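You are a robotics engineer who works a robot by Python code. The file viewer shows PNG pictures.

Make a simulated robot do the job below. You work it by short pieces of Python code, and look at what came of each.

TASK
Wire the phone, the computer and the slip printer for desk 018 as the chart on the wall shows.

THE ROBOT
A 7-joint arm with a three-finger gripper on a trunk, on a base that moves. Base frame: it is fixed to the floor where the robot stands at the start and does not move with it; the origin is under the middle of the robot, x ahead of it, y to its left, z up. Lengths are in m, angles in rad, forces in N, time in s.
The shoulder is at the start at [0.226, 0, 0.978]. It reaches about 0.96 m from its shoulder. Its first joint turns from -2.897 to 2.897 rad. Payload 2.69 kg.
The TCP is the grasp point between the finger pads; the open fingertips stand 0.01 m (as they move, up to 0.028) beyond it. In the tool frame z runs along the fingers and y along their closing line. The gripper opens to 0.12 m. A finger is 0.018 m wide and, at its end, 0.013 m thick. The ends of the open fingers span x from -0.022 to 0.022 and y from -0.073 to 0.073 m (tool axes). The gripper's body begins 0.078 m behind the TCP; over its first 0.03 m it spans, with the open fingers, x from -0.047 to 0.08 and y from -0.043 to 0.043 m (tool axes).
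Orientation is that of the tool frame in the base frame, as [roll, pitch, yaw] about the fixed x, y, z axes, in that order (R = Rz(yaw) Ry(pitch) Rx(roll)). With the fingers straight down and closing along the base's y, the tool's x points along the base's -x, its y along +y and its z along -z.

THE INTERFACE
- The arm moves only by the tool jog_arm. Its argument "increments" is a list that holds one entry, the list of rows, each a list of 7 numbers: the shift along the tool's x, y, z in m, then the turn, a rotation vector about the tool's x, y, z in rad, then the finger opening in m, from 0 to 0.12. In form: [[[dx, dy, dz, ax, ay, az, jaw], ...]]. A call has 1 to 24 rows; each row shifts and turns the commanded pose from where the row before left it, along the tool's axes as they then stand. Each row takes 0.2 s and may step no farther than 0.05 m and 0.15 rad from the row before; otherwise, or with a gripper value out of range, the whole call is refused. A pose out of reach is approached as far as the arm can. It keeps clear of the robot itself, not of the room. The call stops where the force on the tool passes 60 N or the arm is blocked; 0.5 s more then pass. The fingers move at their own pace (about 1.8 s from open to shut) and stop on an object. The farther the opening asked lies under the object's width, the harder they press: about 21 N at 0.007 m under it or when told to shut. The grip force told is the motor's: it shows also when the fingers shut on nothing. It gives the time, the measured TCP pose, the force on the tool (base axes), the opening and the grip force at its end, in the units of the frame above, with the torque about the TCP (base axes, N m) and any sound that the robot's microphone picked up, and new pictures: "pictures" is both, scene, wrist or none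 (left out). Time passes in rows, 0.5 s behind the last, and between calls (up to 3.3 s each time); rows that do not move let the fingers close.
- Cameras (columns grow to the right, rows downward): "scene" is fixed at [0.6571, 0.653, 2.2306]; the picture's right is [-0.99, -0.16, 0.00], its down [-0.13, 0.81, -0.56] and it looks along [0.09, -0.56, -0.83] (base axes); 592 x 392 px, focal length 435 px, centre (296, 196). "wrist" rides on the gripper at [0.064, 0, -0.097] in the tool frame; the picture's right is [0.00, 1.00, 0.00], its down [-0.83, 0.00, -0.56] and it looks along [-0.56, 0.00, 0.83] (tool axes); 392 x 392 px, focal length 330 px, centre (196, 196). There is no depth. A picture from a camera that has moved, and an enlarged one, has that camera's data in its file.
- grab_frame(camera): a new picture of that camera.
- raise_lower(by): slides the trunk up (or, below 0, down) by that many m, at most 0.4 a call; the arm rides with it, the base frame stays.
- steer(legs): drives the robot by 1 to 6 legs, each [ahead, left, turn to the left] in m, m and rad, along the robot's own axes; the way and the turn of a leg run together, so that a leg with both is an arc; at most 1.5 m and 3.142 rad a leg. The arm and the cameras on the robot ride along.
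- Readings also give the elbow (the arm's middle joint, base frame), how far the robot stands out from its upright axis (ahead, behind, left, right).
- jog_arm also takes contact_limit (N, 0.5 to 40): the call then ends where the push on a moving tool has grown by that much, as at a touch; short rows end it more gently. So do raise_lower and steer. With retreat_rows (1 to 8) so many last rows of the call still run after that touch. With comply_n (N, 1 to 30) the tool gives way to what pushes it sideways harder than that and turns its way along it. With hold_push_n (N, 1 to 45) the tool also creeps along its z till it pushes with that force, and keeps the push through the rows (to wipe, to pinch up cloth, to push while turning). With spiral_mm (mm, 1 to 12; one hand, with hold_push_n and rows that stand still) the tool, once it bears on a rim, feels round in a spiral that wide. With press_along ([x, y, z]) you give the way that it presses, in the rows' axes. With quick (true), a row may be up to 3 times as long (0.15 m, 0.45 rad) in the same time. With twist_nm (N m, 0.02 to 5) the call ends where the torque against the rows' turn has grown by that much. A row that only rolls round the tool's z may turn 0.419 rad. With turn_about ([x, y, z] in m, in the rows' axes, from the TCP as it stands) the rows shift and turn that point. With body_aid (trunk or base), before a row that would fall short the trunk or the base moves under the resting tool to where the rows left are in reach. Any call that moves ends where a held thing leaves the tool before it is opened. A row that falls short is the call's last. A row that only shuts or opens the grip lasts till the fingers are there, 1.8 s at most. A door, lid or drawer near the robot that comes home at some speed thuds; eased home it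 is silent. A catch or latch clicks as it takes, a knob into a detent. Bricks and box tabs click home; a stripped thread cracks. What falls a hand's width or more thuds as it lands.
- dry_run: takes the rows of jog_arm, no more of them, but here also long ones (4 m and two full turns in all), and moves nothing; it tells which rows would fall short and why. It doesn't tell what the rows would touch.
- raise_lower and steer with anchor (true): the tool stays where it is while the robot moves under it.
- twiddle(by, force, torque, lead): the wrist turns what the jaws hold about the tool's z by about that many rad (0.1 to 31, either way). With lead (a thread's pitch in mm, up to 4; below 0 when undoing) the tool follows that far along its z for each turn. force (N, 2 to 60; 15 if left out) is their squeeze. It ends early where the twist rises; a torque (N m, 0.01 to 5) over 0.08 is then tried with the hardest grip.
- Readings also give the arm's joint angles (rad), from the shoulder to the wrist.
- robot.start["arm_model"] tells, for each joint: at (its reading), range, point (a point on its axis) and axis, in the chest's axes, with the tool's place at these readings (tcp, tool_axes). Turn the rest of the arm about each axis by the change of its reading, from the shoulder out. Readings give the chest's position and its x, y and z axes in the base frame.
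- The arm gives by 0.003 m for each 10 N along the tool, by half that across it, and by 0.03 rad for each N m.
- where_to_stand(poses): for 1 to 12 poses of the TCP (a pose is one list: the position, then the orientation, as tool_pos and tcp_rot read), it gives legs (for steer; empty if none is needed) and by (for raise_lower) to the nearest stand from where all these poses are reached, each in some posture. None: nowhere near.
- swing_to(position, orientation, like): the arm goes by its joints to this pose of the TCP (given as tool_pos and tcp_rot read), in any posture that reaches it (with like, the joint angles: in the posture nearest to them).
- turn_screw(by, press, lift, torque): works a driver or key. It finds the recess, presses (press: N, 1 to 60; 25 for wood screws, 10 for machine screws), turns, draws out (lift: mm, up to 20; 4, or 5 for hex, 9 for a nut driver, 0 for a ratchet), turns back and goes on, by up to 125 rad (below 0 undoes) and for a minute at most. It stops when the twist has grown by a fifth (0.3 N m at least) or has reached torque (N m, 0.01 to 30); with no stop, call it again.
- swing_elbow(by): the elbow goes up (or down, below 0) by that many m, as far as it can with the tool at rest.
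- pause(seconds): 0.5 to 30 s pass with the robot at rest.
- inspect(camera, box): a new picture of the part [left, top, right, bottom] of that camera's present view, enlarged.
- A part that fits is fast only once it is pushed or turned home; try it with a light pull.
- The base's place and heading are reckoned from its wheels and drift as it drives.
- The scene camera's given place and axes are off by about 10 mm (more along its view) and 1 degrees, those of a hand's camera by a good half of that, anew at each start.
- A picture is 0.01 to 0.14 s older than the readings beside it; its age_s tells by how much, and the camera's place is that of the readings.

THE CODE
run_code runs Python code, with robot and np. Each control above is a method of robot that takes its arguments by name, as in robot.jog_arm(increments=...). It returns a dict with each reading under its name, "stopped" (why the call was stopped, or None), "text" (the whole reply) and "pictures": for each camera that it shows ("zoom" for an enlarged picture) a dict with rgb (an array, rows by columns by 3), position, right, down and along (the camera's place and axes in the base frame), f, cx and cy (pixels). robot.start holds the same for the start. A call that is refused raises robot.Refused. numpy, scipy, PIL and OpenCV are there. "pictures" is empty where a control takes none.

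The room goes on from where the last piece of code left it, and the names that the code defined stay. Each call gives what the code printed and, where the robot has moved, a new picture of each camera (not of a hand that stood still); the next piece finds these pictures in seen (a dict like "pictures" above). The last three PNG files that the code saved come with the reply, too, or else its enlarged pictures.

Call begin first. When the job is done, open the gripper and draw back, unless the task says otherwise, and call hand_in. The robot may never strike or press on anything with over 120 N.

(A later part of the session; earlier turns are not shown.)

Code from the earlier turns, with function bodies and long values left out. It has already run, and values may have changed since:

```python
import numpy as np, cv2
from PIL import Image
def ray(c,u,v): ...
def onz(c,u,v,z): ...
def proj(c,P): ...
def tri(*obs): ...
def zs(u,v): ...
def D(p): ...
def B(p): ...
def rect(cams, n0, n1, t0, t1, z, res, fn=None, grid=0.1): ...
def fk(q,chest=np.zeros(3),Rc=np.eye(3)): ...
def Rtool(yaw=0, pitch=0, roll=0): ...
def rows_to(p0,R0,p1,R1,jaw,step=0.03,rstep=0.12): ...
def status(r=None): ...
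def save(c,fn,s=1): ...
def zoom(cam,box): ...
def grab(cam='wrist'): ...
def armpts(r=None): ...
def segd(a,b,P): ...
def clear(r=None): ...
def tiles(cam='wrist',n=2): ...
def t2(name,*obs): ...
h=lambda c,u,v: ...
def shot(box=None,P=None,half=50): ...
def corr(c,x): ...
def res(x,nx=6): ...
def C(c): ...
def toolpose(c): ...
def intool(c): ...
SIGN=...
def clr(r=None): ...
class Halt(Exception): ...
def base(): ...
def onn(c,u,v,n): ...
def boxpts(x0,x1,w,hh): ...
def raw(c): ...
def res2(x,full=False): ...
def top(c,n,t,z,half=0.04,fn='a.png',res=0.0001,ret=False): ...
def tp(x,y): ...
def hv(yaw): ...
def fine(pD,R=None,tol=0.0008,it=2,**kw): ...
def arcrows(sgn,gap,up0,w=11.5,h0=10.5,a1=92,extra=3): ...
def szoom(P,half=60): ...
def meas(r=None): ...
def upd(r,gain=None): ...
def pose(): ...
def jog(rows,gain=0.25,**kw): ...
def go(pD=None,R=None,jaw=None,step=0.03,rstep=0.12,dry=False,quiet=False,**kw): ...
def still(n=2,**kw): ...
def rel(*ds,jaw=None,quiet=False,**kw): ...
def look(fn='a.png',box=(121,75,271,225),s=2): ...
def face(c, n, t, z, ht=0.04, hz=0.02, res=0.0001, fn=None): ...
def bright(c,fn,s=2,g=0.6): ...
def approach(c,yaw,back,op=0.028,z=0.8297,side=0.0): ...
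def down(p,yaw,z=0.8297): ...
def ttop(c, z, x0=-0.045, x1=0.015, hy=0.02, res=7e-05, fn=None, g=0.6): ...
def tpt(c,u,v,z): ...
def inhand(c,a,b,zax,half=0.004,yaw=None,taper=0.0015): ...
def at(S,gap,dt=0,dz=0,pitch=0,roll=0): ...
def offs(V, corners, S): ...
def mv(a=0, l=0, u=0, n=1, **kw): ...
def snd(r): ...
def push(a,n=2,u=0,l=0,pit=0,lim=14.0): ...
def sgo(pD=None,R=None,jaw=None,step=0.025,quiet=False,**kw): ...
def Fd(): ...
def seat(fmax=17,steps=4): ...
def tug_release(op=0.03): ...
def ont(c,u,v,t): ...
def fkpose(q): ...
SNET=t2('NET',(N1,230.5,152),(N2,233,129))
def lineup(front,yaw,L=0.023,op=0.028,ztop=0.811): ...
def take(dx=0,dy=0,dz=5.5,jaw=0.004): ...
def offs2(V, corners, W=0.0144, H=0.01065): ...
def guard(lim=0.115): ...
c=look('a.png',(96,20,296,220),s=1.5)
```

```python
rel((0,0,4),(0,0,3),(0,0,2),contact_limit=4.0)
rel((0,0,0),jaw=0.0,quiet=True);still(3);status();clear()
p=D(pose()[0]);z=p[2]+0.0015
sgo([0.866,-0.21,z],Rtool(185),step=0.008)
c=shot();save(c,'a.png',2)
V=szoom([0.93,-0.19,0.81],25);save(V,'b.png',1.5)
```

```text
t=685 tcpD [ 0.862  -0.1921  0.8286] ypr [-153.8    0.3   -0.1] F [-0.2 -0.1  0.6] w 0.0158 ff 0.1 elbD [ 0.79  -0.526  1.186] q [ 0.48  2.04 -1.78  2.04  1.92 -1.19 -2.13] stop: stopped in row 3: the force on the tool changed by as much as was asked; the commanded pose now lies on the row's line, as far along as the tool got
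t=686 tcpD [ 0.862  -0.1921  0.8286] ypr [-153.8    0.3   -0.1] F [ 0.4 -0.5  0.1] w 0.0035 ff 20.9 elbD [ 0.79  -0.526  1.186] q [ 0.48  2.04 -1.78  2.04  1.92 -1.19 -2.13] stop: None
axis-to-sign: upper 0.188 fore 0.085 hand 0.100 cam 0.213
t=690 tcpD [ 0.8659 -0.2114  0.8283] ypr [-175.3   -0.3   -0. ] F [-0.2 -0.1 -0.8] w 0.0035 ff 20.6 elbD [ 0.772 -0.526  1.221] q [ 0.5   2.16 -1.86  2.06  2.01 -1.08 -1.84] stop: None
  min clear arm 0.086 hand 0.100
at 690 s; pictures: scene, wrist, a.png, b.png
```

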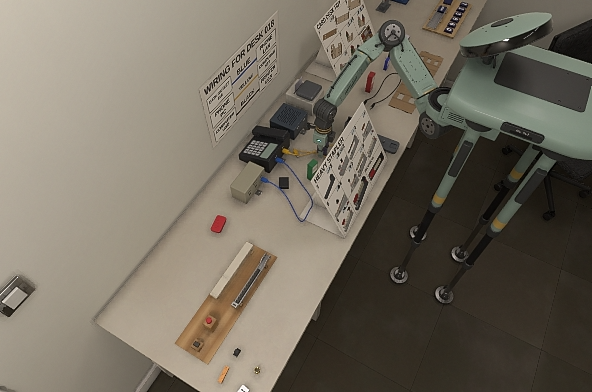

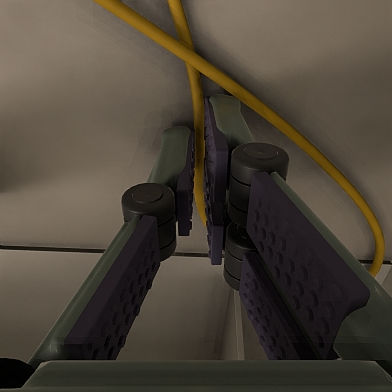

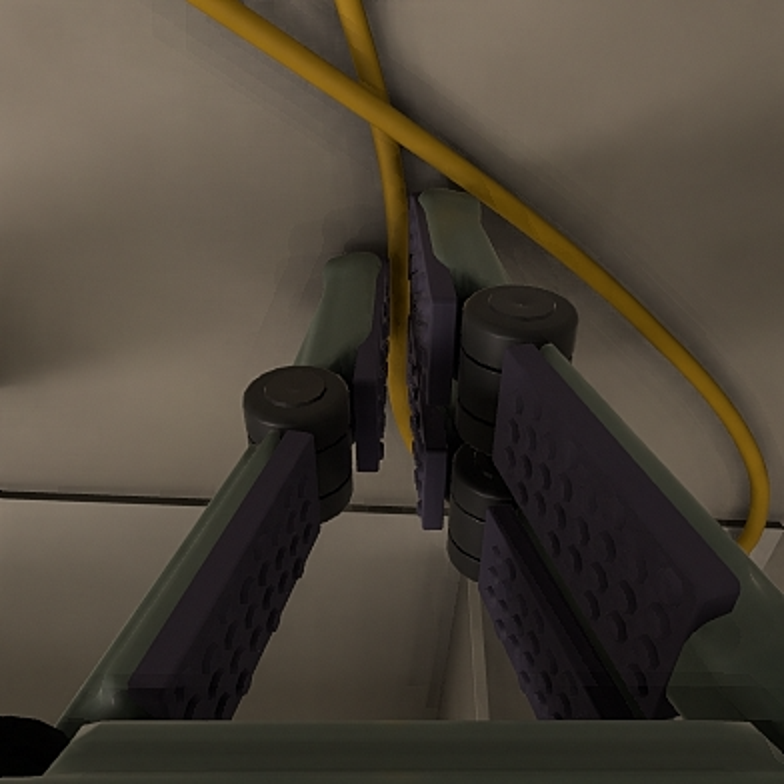

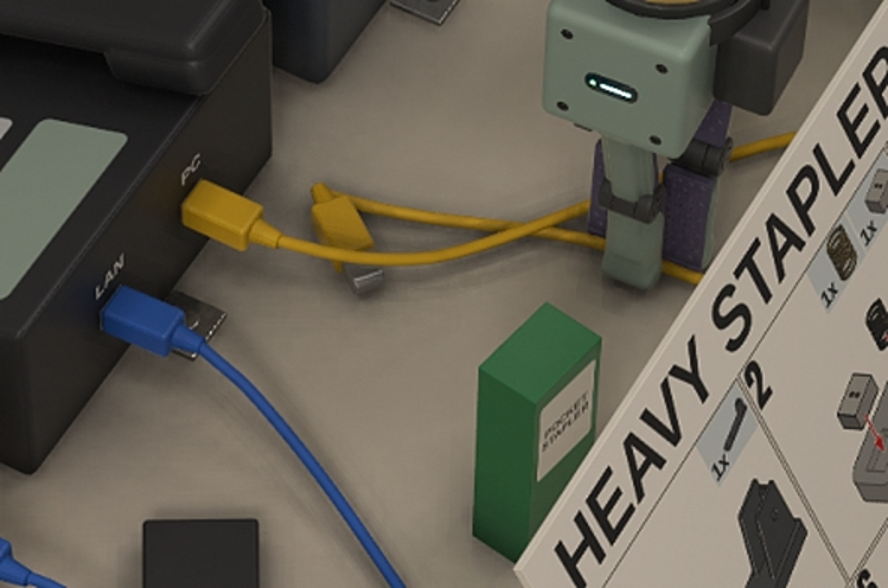

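```python
z=0.8305
sgo([0.868,-0.25,z],Rtool(162),step=0.008)
c=shot();save(c,'a.png',2)
V=szoom([0.93,-0.21,0.81],25);save(V,'b.png',1.5)
```

```text
t=693 tcpD [ 0.869  -0.2485  0.8313] ypr [162.    0.2   0.1] F [-0.   0.3  0.3] w 0.0035 ff 20.6 elbD [ 0.763 -0.562  1.213] q [ 0.63  2.12 -1.81  2.1   1.98 -1.12 -1.49] stop: None
  min clear arm 0.086 hand 0.103
at 693 s; pictures: scene, wrist, a.png, b.png
```

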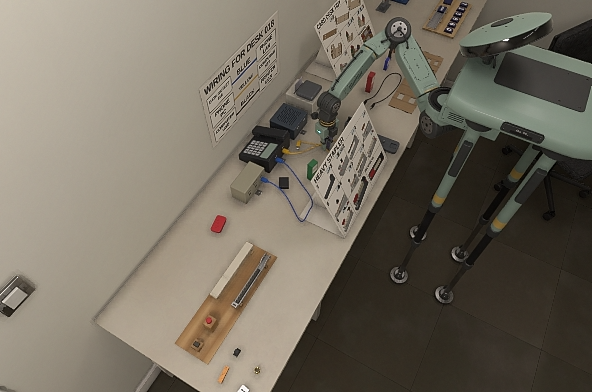

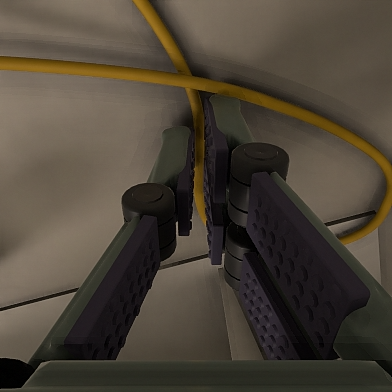

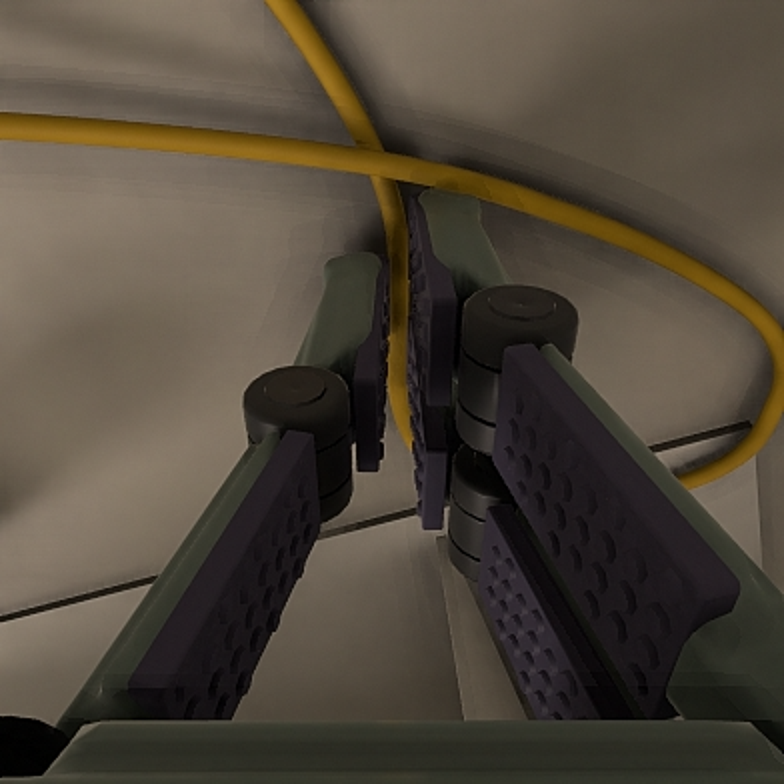

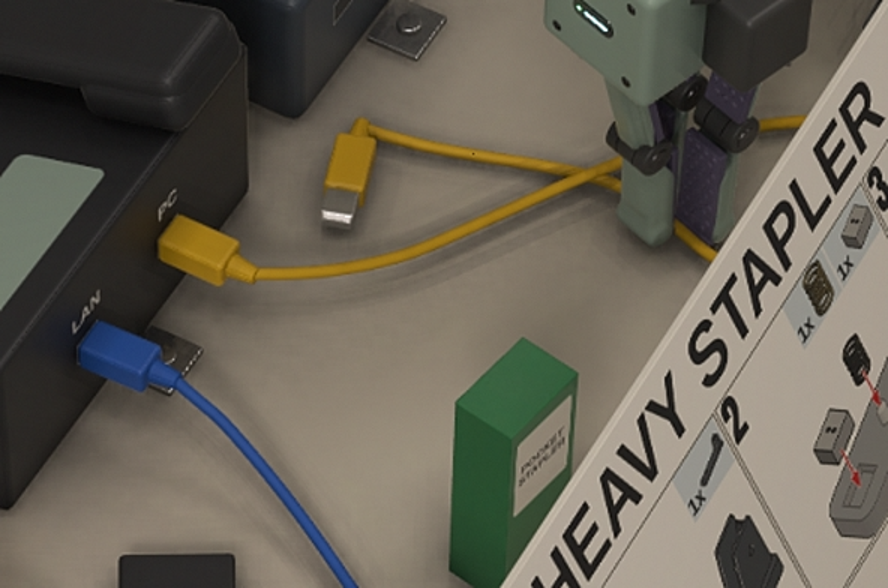

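```python
sgo([0.860,-0.29,z],Rtool(168),step=0.008)
c=shot();save(c,'a.png',2)
V=szoom([0.93,-0.23,0.81],25);save(V,'b.png',1.5)
```

```text
t=697 tcpD [ 0.8606 -0.291   0.8299] ypr [168.2  -0.2  -0.2] F [-0.2  0.8 -0.6] w 0.0035 ff 20.5 elbD [ 0.733 -0.595  1.219] q [ 0.76  2.15 -1.78  2.18  1.96 -1.09 -1.65] stop: None
  min clear arm 0.083 hand 0.098
at 697 s; pictures: scene, wrist, a.png, b.png
```

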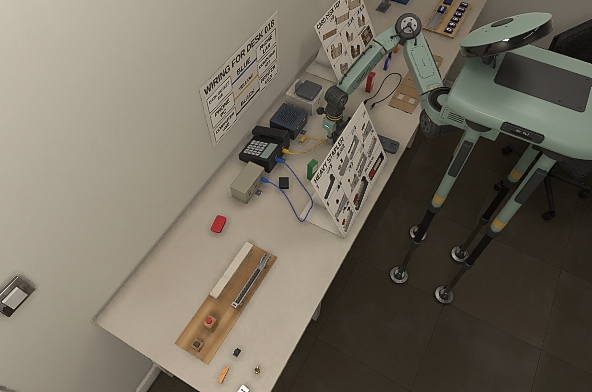

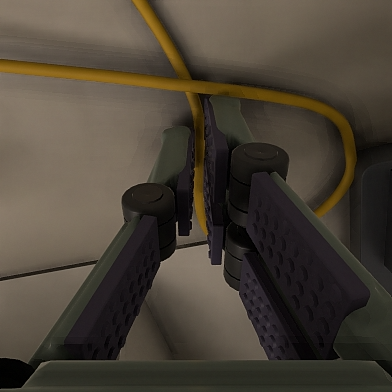

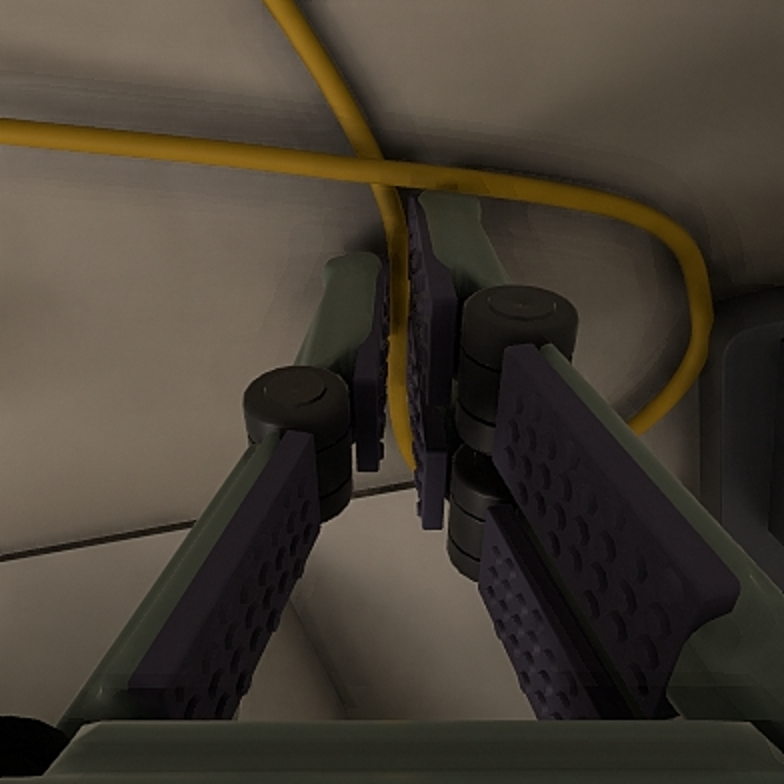

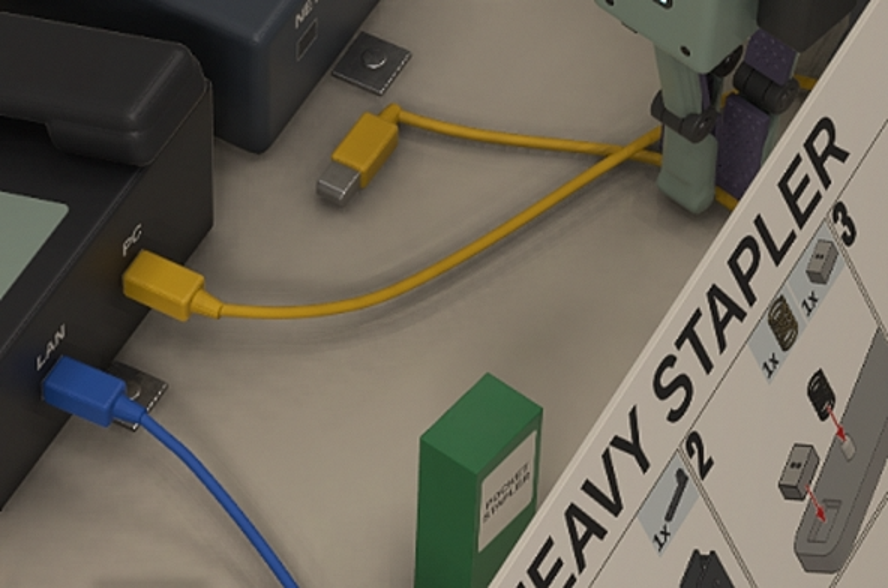

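```python
sgo([0.862,-0.29,0.8355],Rtool(170,14),step=0.008);clear()
sgo([0.83,-0.293,0.8355],Rtool(175,14),step=0.008);clear()
c=shot();save(c,'a.png',2)
V=szoom([0.93,-0.23,0.81],25);save(V,'b.png',1.5)
```

```text
t=700 tcpD [ 0.8639 -0.2916  0.8346] ypr [170.2  14.3  -0.4] F [-0.2 -0.3 -0.6] w 0.0035 ff 20.7 elbD [ 0.753 -0.596  1.191] q [ 0.73  2.06 -1.82  1.99  2.21 -1.24 -1.92] stop: None
  min clear arm 0.083 hand 0.099
axis-to-sign: upper 0.225 fore 0.131 hand 0.157 cam 0.251
t=702 tcpD [ 0.8306 -0.2944  0.8351] ypr [175.1  13.9  -0.1] F [-0.  -0.2  0.8] w 0.0035 ff 20.9 elbD [ 0.74  -0.596  1.209] q [ 0.75  2.12 -1.81  2.11  2.22 -1.19 -1.95] stop: None
  min clear arm 0.104 hand 0.122
axis-to-sign: upper 0.230 fore 0.104 hand 0.122 cam 0.221
at 702 s; pictures: scene, wrist, a.png, b.png
```

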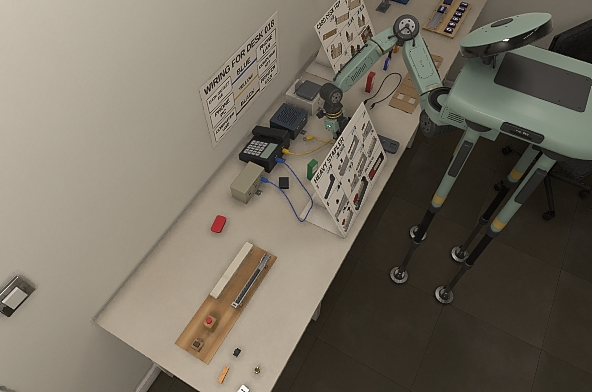

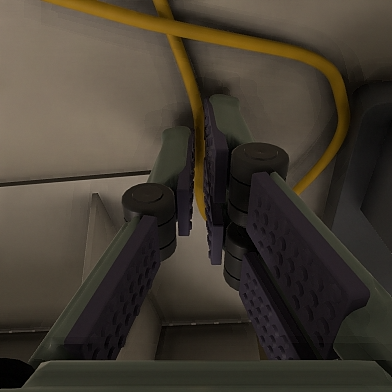

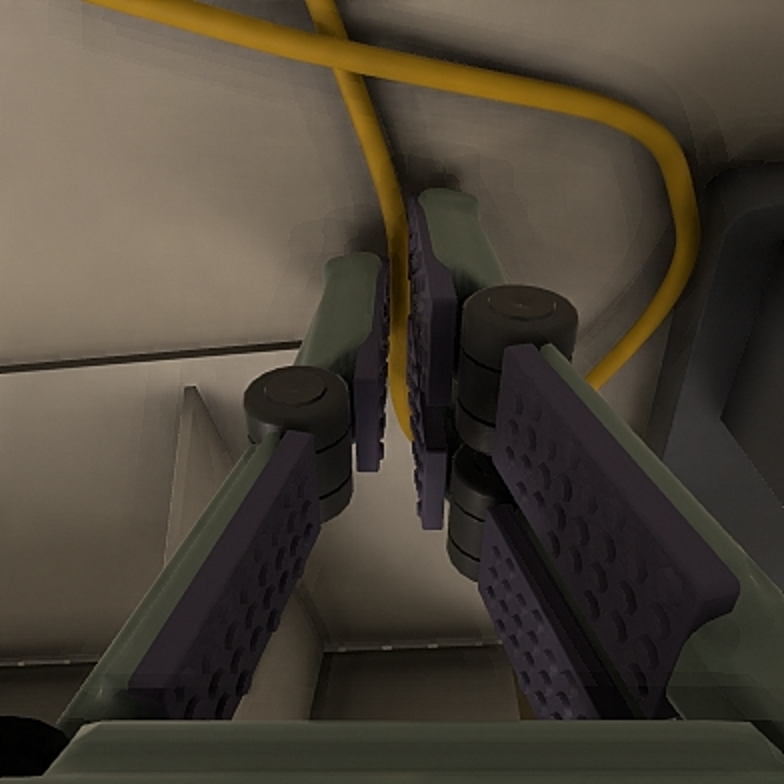

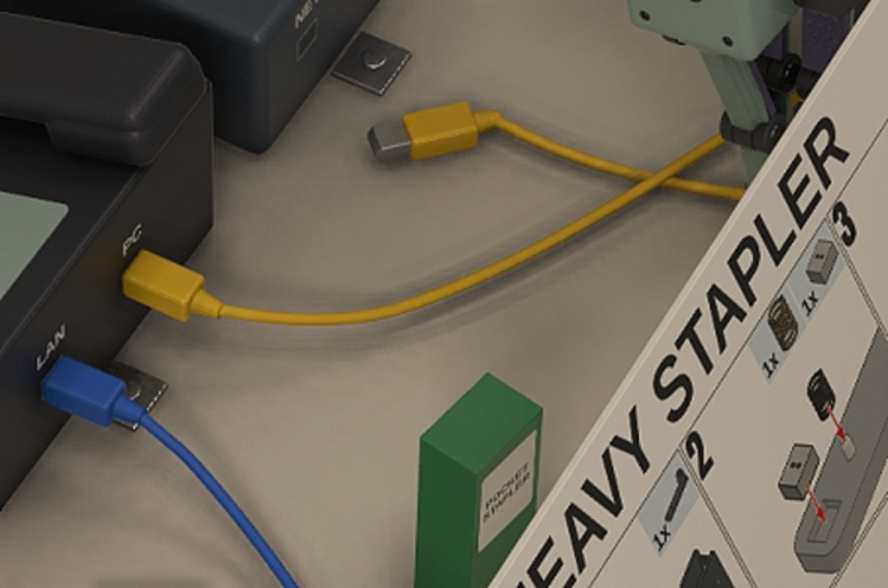

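```python
rel((0,0,0),jaw=0.014,quiet=True)
sgo([0.835,-0.293,0.868],Rtool(175,14),step=0.012)
sgo([0.91,-0.28,0.875],Rtool(160))
sgo([0.925,-0.27,0.875],Rtool(45),jaw=0.03)
c=shot();save(c,'a.png',2)
top(C(c),0.955,-0.24,0.811,half=0.045,fn='b.png',res=0.00012)
```

```text
t=705 tcpD [ 0.8328 -0.2919  0.8669] ypr [175.1  13.9  -0.1] F [-0.2  0.2  0.1] w 0.0139 ff 0.0 elbD [ 0.731 -0.599  1.221] q [ 0.78  2.15 -1.74  2.09  2.28 -1.25 -1.96] stop: None
  min clear arm 0.104 hand 0.117
t=707 tcpD [ 0.9111 -0.281   0.8737] ypr [160.   -0.1   0.1] F [-0.3 -0.6 -0.6] w 0.0139 ff 0.1 elbD [ 0.749 -0.59   1.205] q [ 0.72  2.1  -1.71  1.99  2.02 -1.25 -1.62] stop: None
  min clear arm 0.114 hand 0.117
t=714 tcpD [ 0.926  -0.2698  0.8761] ypr [45.2 -0.2 -0. ] F [-0.3 -0.9 -0.5] w 0.0297 ff 0.0 elbD [ 0.779 -0.6    1.134] q [ 0.69  1.86 -1.56  1.93  1.85 -1.48  0.46] stop: None
  min clear arm 0.129 hand 0.134
at 714 s; pictures: scene, wrist, a.png, b.png
```

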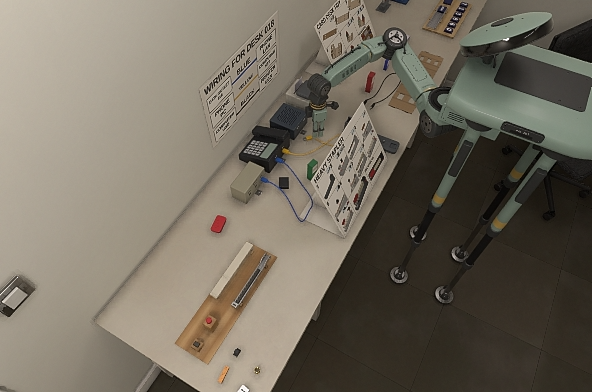

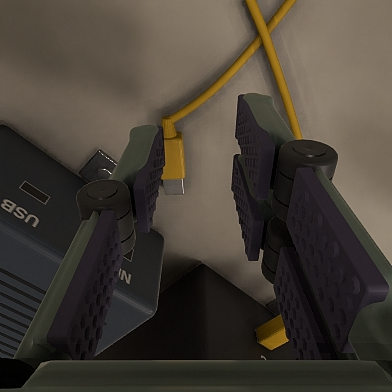

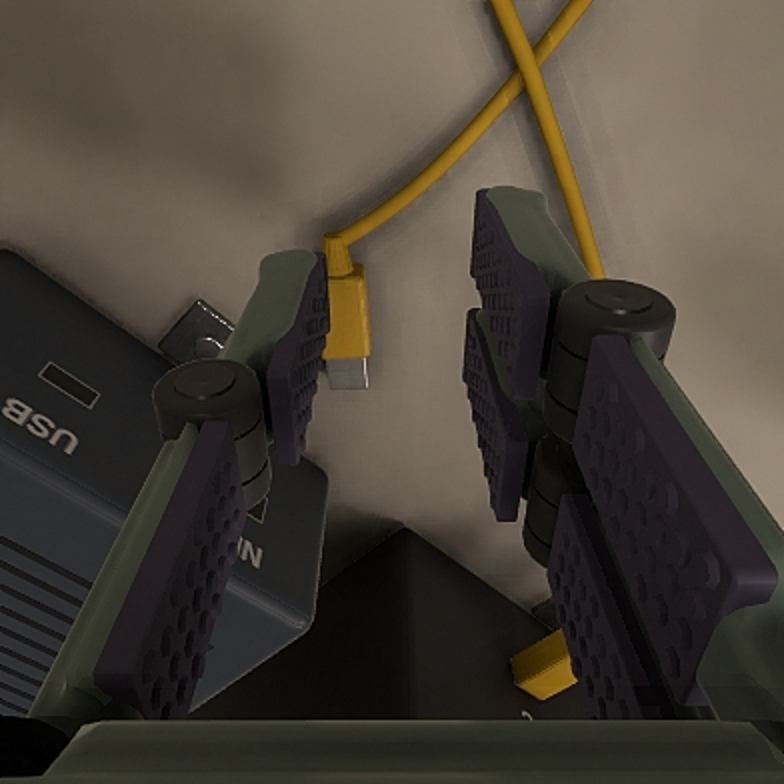

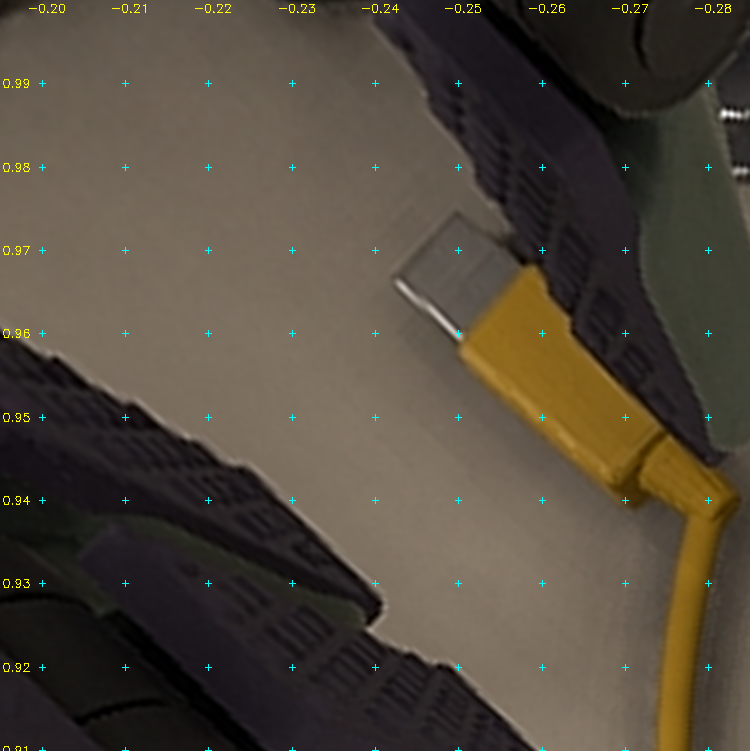

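```python
fr=np.array([0.9635,-0.2552,0])+hv(49)[1]*0.004
lineup(fr,49,op=0.034)
c=shot();save(c,'c.png',2)
```

```text
t=715 tcpD [ 0.9439 -0.2714  0.8454] ypr [49.1 -0.3  0.1] F [0.7 0.8 0.2] w 0.0336 ff 0.0 elbD [ 0.787 -0.597  1.111] q [ 0.66  1.81 -1.62  1.88  1.79 -1.46  0.36] stop: None
  min clear arm 0.137 hand 0.134
t=716 tcpD [ 0.9457 -0.2697  0.8353] ypr [49.1 -0.2  0. ] F [ 0.9 -0.1 -1. ] w 0.0336 ff 0.1 elbD [ 0.79  -0.594  1.108] q [ 0.66  1.79 -1.63  1.88  1.77 -1.45  0.37] stop: None
  min clear arm 0.143 hand 0.169
z 0.836294371962554
at 716 s; pictures: scene, wrist, a.png, b.png, c.png
```

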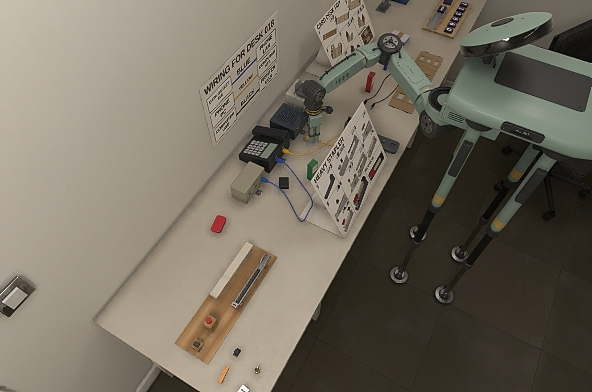

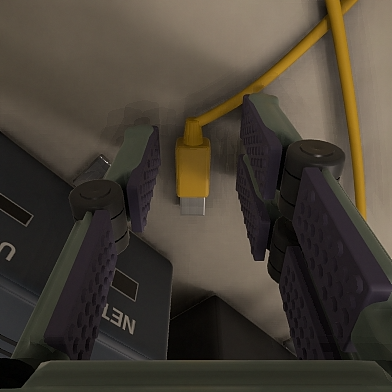

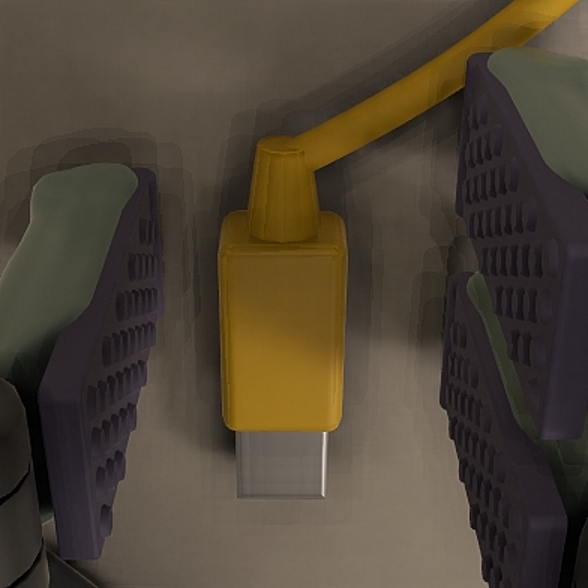

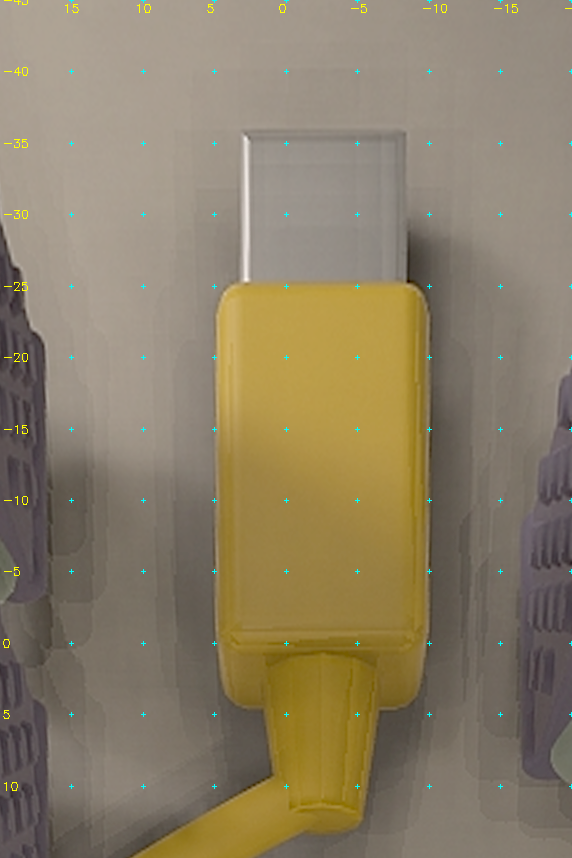

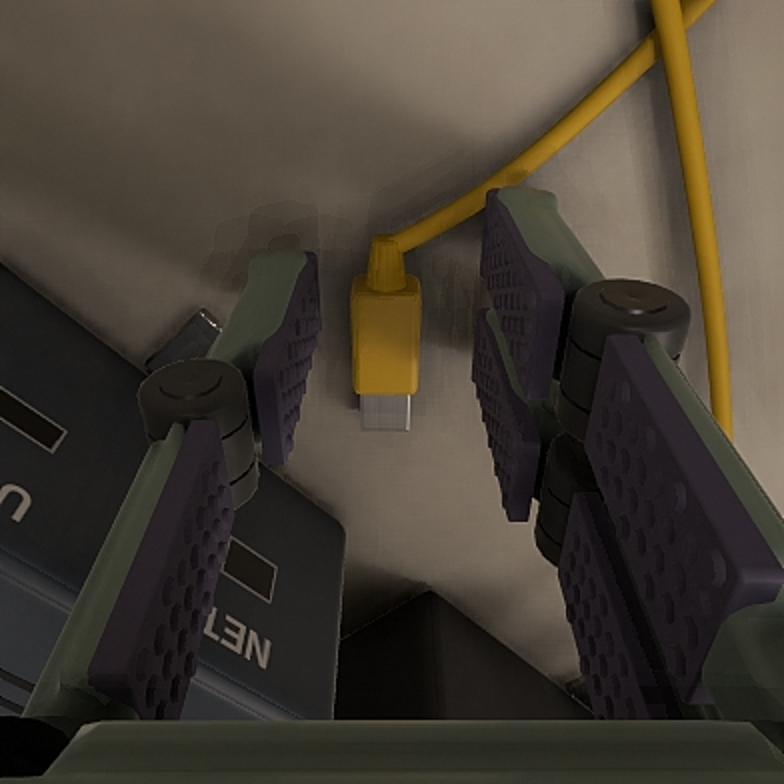

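```python
rel((0,0,0),jaw=0.044,quiet=True)
rel((-2.2,2,0),quiet=True)
rel((0,0,2.75),(0,0,2.75),contact_limit=4.0)
c=look('a.png',(116,70,296,250),s=1.5)
rel((0,-2.3,0),(0,-2.3,0),jaw=0.028);still(3)
c=look('b.png',(116,70,296,250),s=1.5)
ttop(c,D(pose()[0])[2]-0.811,fn='c.png');clear()
```

```text
t=718 tcpD [ 0.9466 -0.2673  0.831 ] ypr [49.1 -0.2  0. ] F [-0.3  0.2  0.5] w 0.0436 ff 0.0 elbD [ 0.792 -0.591  1.105] q [ 0.65  1.78 -1.64  1.87  1.76 -1.45  0.37] stop: None
t=719 tcpD [ 0.9488 -0.2706  0.8292] ypr [48.9 -0.2  0. ] F [-0.   0.4  0.4] w 0.0279 ff 0.1 elbD [ 0.792 -0.594  1.103] q [ 0.65  1.78 -1.64  1.86  1.76 -1.45  0.36] stop: None
axis-to-sign: upper 0.206 fore 0.145 hand 0.188 cam 0.181
at 719 s; pictures: scene, wrist, a.png, b.png, c.png
```

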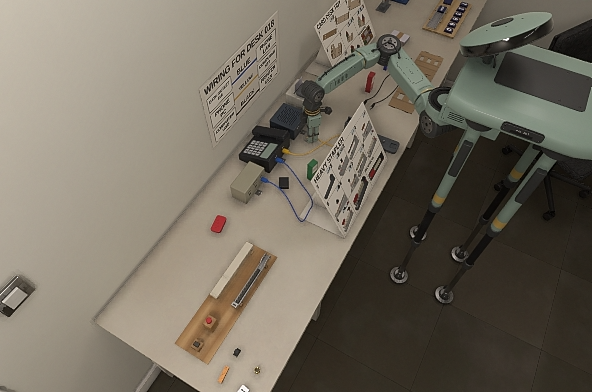

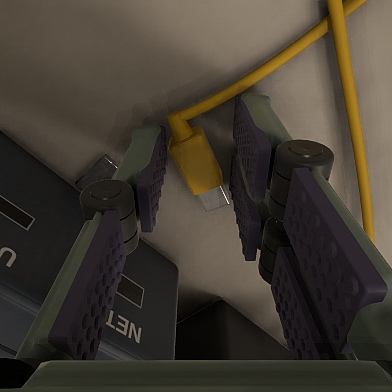

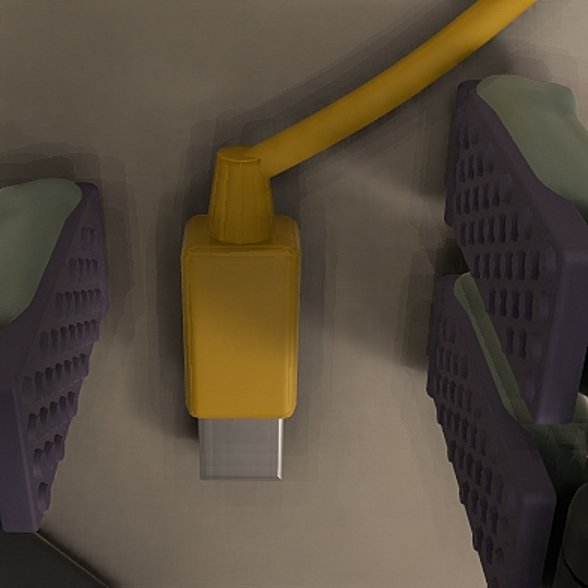

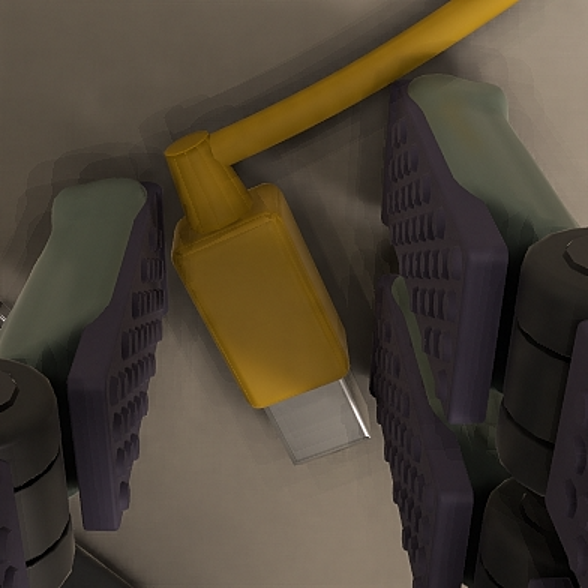

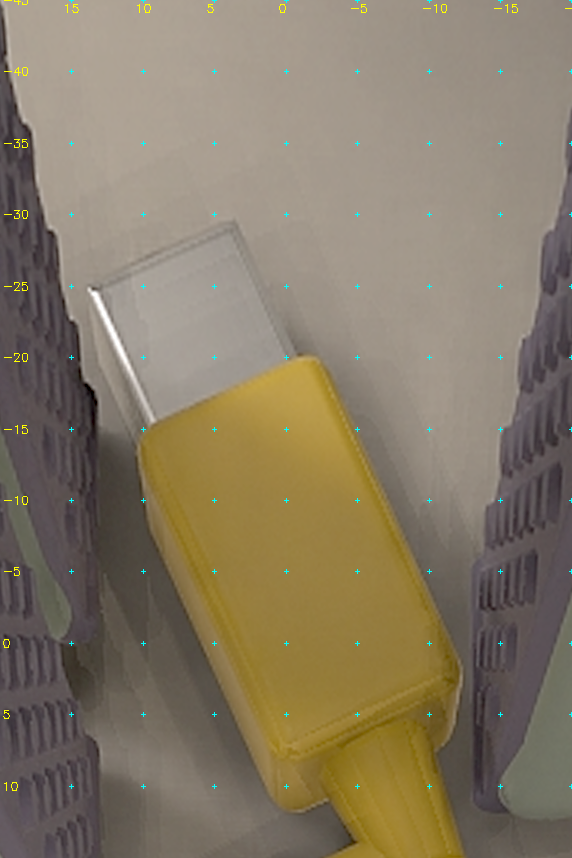

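```python
rel((0,0,0),jaw=0.032,quiet=True)
rel((0,0,-9),(0,0,-9),quiet=True)
lineup([0.9572,-0.2543],74,L=0.007,op=0.024)
c=shot();save(c,'c.png',2)
```

```text
t=723 tcpD [ 0.9562 -0.2615  0.8453] ypr [74.3  0.1  0. ] F [ 0.  -1.3  0.5] w 0.0234 ff 0.1 elbD [ 0.796 -0.588  1.102] q [ 0.63  1.77 -1.6   1.83  1.76 -1.49 -0.08] stop: None
  min clear arm 0.146 hand 0.172
t=725 tcpD [ 0.9548 -0.2603  0.8347] ypr [74.1  0.1 -0.1] F [ 0.5 -0.6  0.9] w 0.0234 ff 0.1 elbD [ 0.769 -0.536  1.218] q [ 0.53  2.16 -1.97  1.83  2.1  -1.1  -0.22] stop: None
  min clear arm 0.145 hand 0.192
z 0.835894130629083
at 726 s; pictures: scene, wrist, a.png, b.png, c.png
```

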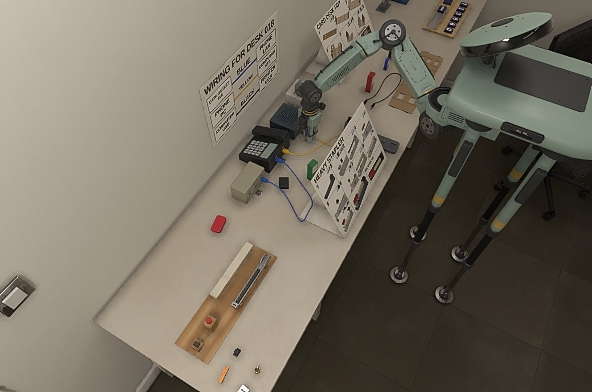

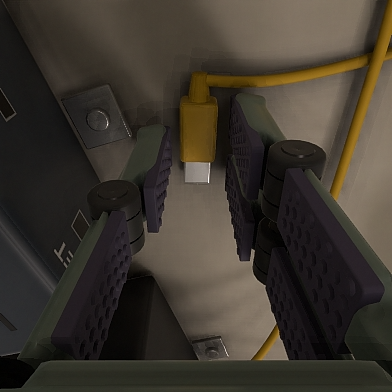

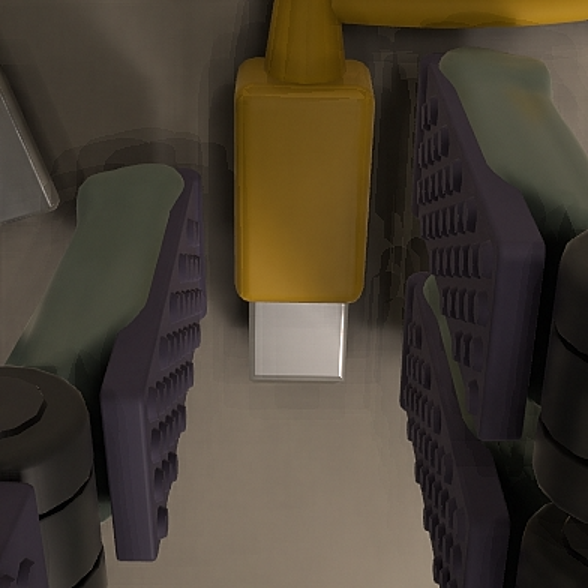

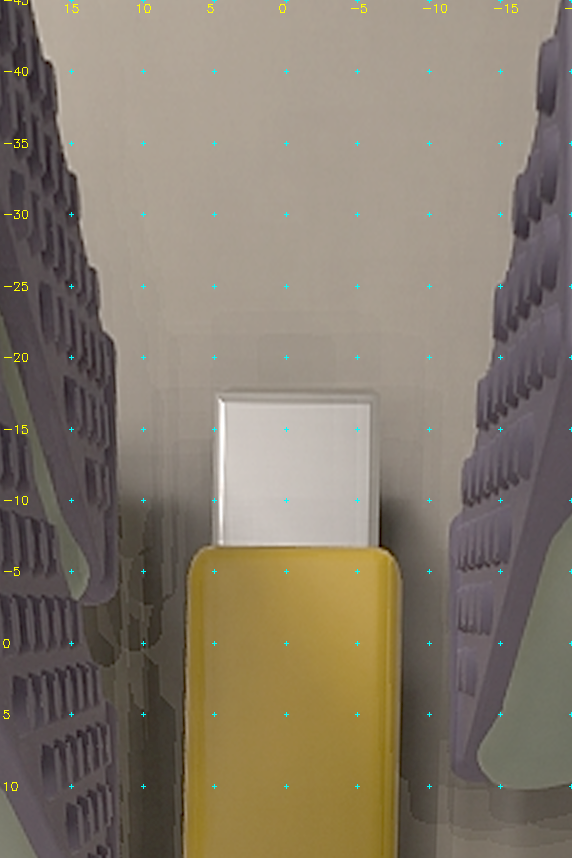

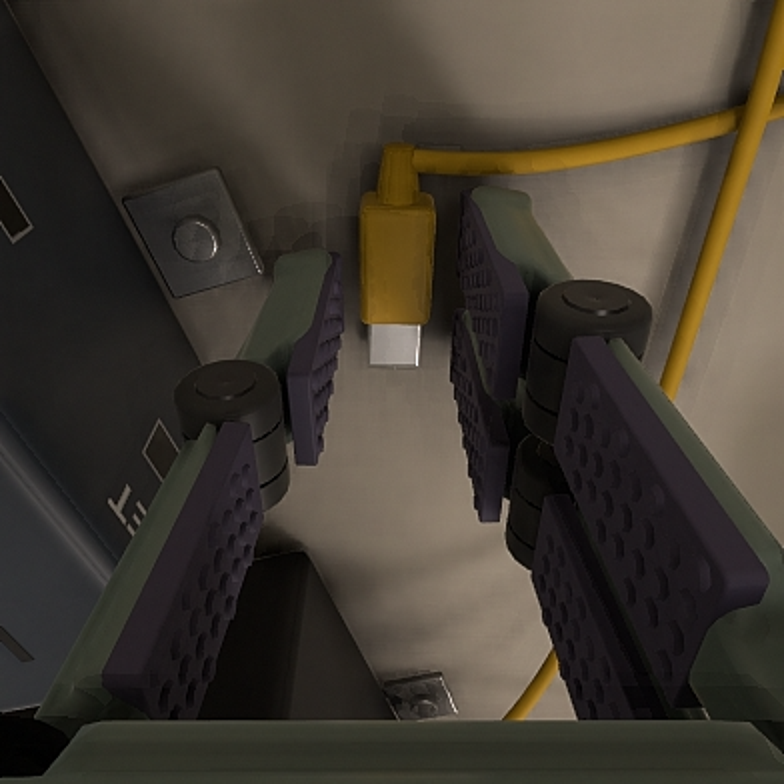

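```python
zg=take(0,-0.6,5.0,jaw=0.008)
z=D(pose()[0])[2]
sgo([0.955,-0.262,z+0.004],Rtool(70),step=0.005)
sgo([0.957,-0.270,z+0.004],Rtool(0),step=0.008)
c=shot();save(c,'a.png',2)
```

```text
t=726 tcpD [ 0.956  -0.2602  0.8308] ypr [74.1  0.1 -0.1] F [-0.2 -0.3 -1.6] w 0.0234 ff 0.0 elbD [ 0.778 -0.542  1.207] q [ 0.55  2.12 -1.93  1.84  2.06 -1.13 -0.2 ] stop: None
t=728 tcpD [ 0.956  -0.2602  0.8304] ypr [74.1  0.1 -0.1] F [-0.1  0.1  0.3] w 0.015 ff 15.2 elbD [ 0.778 -0.542  1.207] q [ 0.55  2.12 -1.93  1.84  2.06 -1.13 -0.2 ] stop: None
zg 0.8306549159138716
t=729 tcpD [ 0.953  -0.2623  0.8336] ypr [69.9 -0.1 -0.1] F [-0.1 -0.3 -0.2] w 0.015 ff 14.9 elbD [ 0.775 -0.555  1.197] q [ 0.57  2.08 -1.88  1.84  2.01 -1.17 -0.1 ] stop: None
  min clear arm 0.141 hand 0.190
t=733 tcpD [ 0.9579 -0.2695  0.833 ] ypr [0.2 0.3 0. ] F [0.6 0.  0.1] w 0.015 ff 15.0 elbD [ 0.789 -0.585  1.131] q [ 0.64  1.87 -1.7   1.84  1.83 -1.37  1.18] stop: None
  min clear arm 0.141 hand 0.160
at 733 s; pictures: scene, wrist, a.png
```

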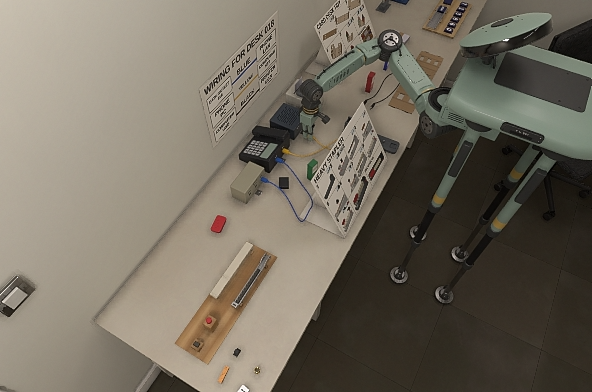

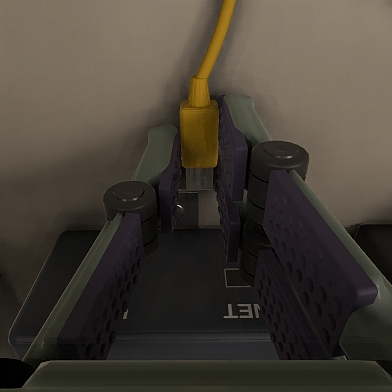

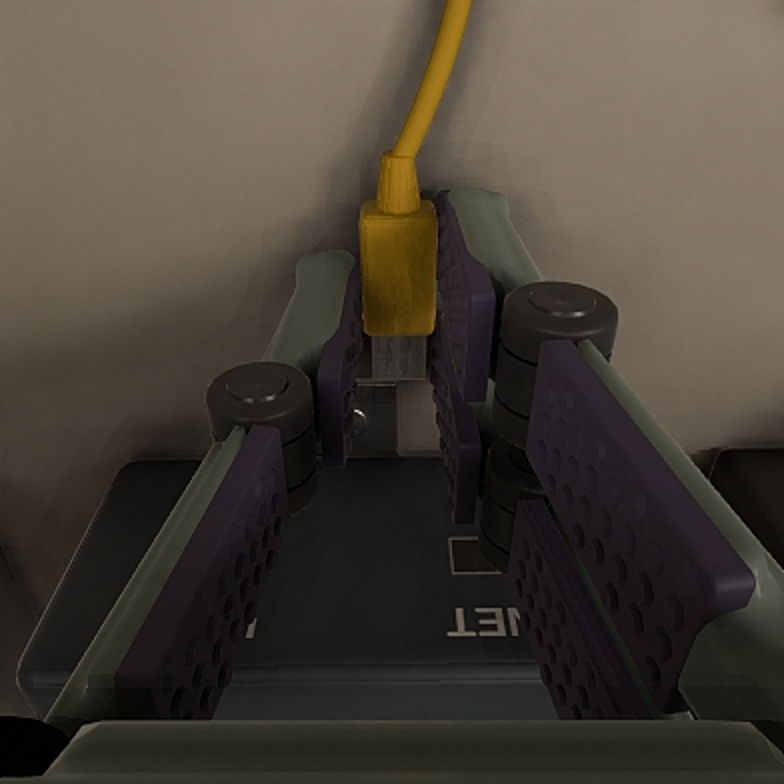

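```python
rel((0,0,1.5),(0,0,1.3),contact_limit=3.0)
rel((0,0,0),jaw=0.026,quiet=True);still(2)
rel((4,0,-1),(4,0,0),(4,0,0),(4,0,0));still(2)
c=look('a.png',(116,70,296,250),s=1.5);z=(D(toolpose(c)[0])[2]+D(pose()[0])[2])/2;print(z)
ttop(c,z-0.811,fn='b.png');clear()
```

```text
t=733 tcpD [ 0.9571 -0.2703  0.8323] ypr [ 0.3  0.1 -0. ] F [ 0.1 -0.1 -0.5] w 0.015 ff 14.9 elbD [ 0.789 -0.584  1.131] q [ 0.64  1.87 -1.7   1.84  1.83 -1.37  1.18] stop: None
t=736 tcpD [ 0.9414 -0.2706  0.8329] ypr [-0.3  0.3 -0. ] F [ 0.5 -0.1  0.2] w 0.0255 ff 0.0 elbD [ 0.787 -0.591  1.134] q [ 0.66  1.88 -1.69  1.9   1.83 -1.36  1.22] stop: None
0.8328699508070219
axis-to-sign: upper 0.209 fore 0.138 hand 0.179 cam 0.148
at 736 s; pictures: scene, wrist, a.png, b.png
```

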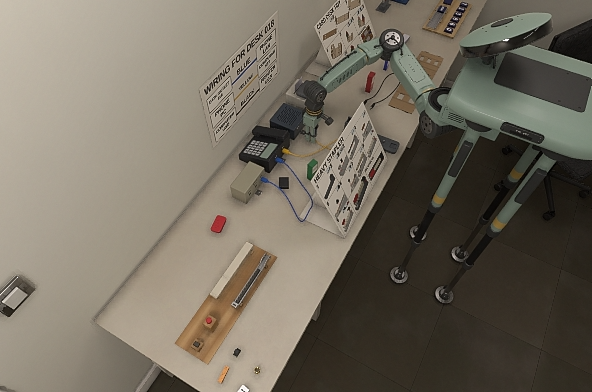

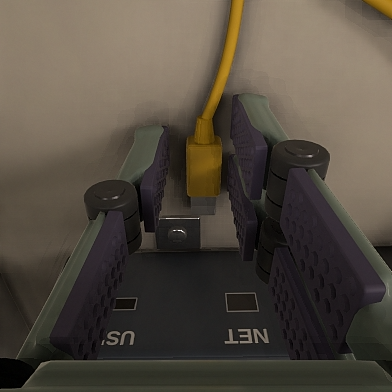

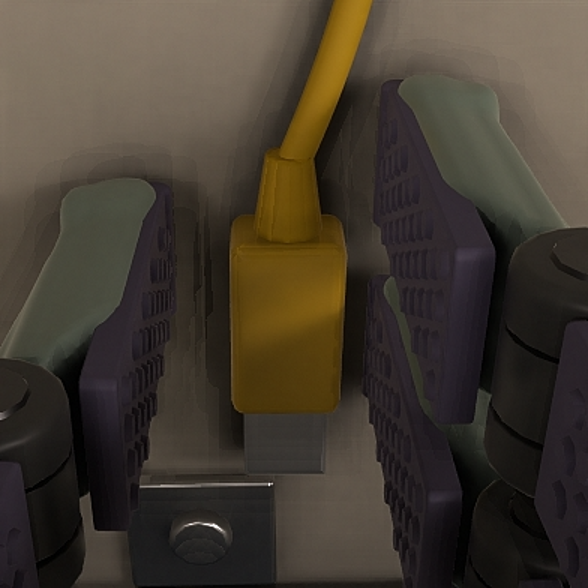

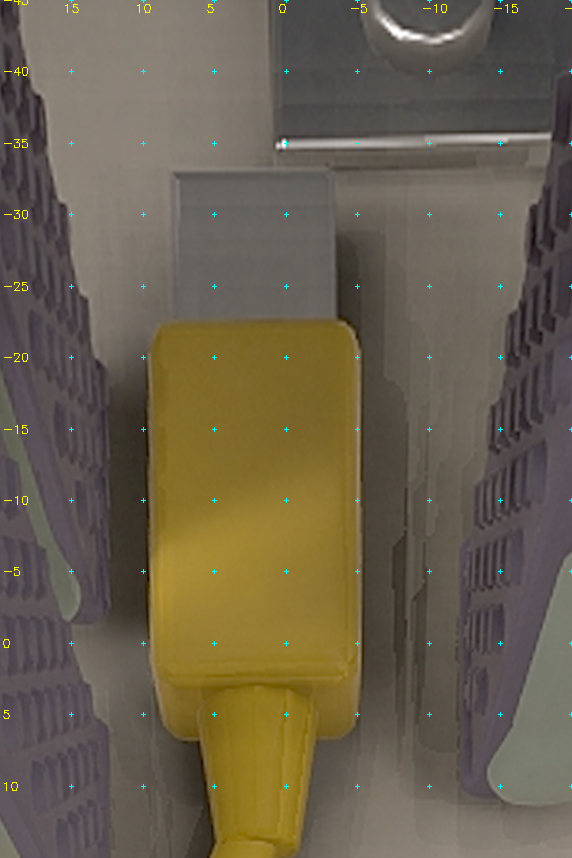

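```python
zg=take(0.5,2.0,3.0,jaw=0.004)
sgo([0.942,-0.262,0.862],Rtool(1),step=0.012);still(2)
G=zoom('wrist',(156,135,244,223));bright(G,'a.png',1.5)
print(G['rgb'].shape)
```

```text
t=737 tcpD [ 0.9421 -0.2683  0.8301] ypr [-0.3  0.2 -0. ] F [ 0.6  0.4 -0.1] w 0.0255 ff 0.1 elbD [ 0.789 -0.591  1.132] q [ 0.65  1.87 -1.7   1.9   1.82 -1.36  1.23] stop: None
t=738 tcpD [ 0.9421 -0.2684  0.83  ] ypr [-0.3  0.2 -0. ] F [-0.   0.3 -0.3] w 0.0151 ff 21.1 elbD [ 0.789 -0.591  1.132] q [ 0.65  1.87 -1.7   1.9   1.82 -1.36  1.23] stop: None
zg 0.8304333930674735
t=740 tcpD [ 0.9412 -0.2621  0.8615] ypr [ 0.7 -0.2 -0.3] F [0.7 1.4 0. ] w 0.0151 ff 20.6 elbD [ 0.787 -0.585  1.142] q [ 0.64  1.9  -1.64  1.87  1.87 -1.42  1.2 ] stop: None
  min clear arm 0.137 hand 0.134
(392, 392, 3)
at 740 s; pictures: scene, wrist, a.png
```

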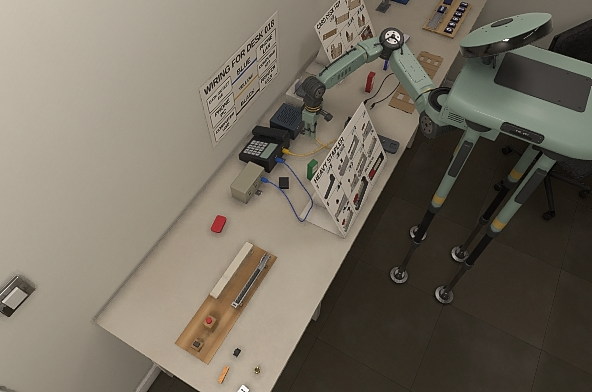

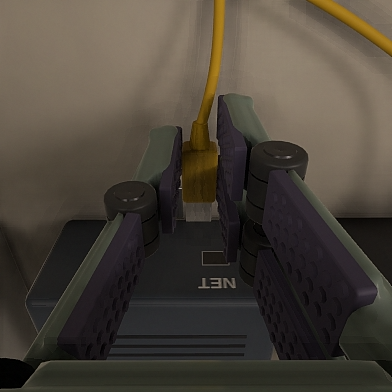

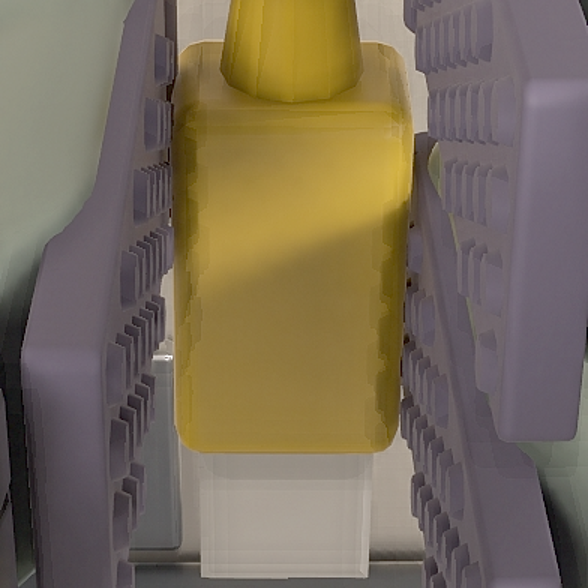

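```python
TIP,YH=inhand(G,(134,385.3),(245.3,384.7),zax=zg-0.806,half=0.004)
print(TIP,YH,SNET)
p,R=at([1.007,-0.2506,0.8325],0.009)
print(p)
sgo(p+[-0.004,0,0.004],R,step=0.01);sgo(p,R,step=0.005);still(3)
V=zoom('wrist',(156,175,236,255));bright(V,'a.png',2)
```

```text
nose edge mid [-35.6948   0.2121  20.4334] width 11.689690266378822 yaw 0.7767653208303166
[-0.0372  0.0002  0.0244] 0.7767653208303166 [ 1.0086 -0.2506  0.832 ]
[ 0.9608 -0.2511  0.8569]
t=741 tcpD [ 0.957  -0.2509  0.8617] ypr [ 0.2 -0.   0. ] F [-0.4  0.3 -0.2] w 0.0151 ff 20.7 elbD [ 0.794 -0.568  1.14 ] q [ 0.6   1.9  -1.65  1.81  1.87 -1.42  1.19] stop: None
  min clear arm 0.141 hand 0.134
t=741 tcpD [ 0.9612 -0.2506  0.8556] ypr [ 0.2 -0.   0. ] F [ 1.1  0.4 -1.6] w 0.0151 ff 20.7 elbD [ 0.794 -0.572  1.139] q [ 0.59  1.89 -1.66  1.79  1.86 -1.42  1.18] stop: None
  min clear arm 0.147 hand 0.147
at 742 s; pictures: scene, wrist, a.png
```

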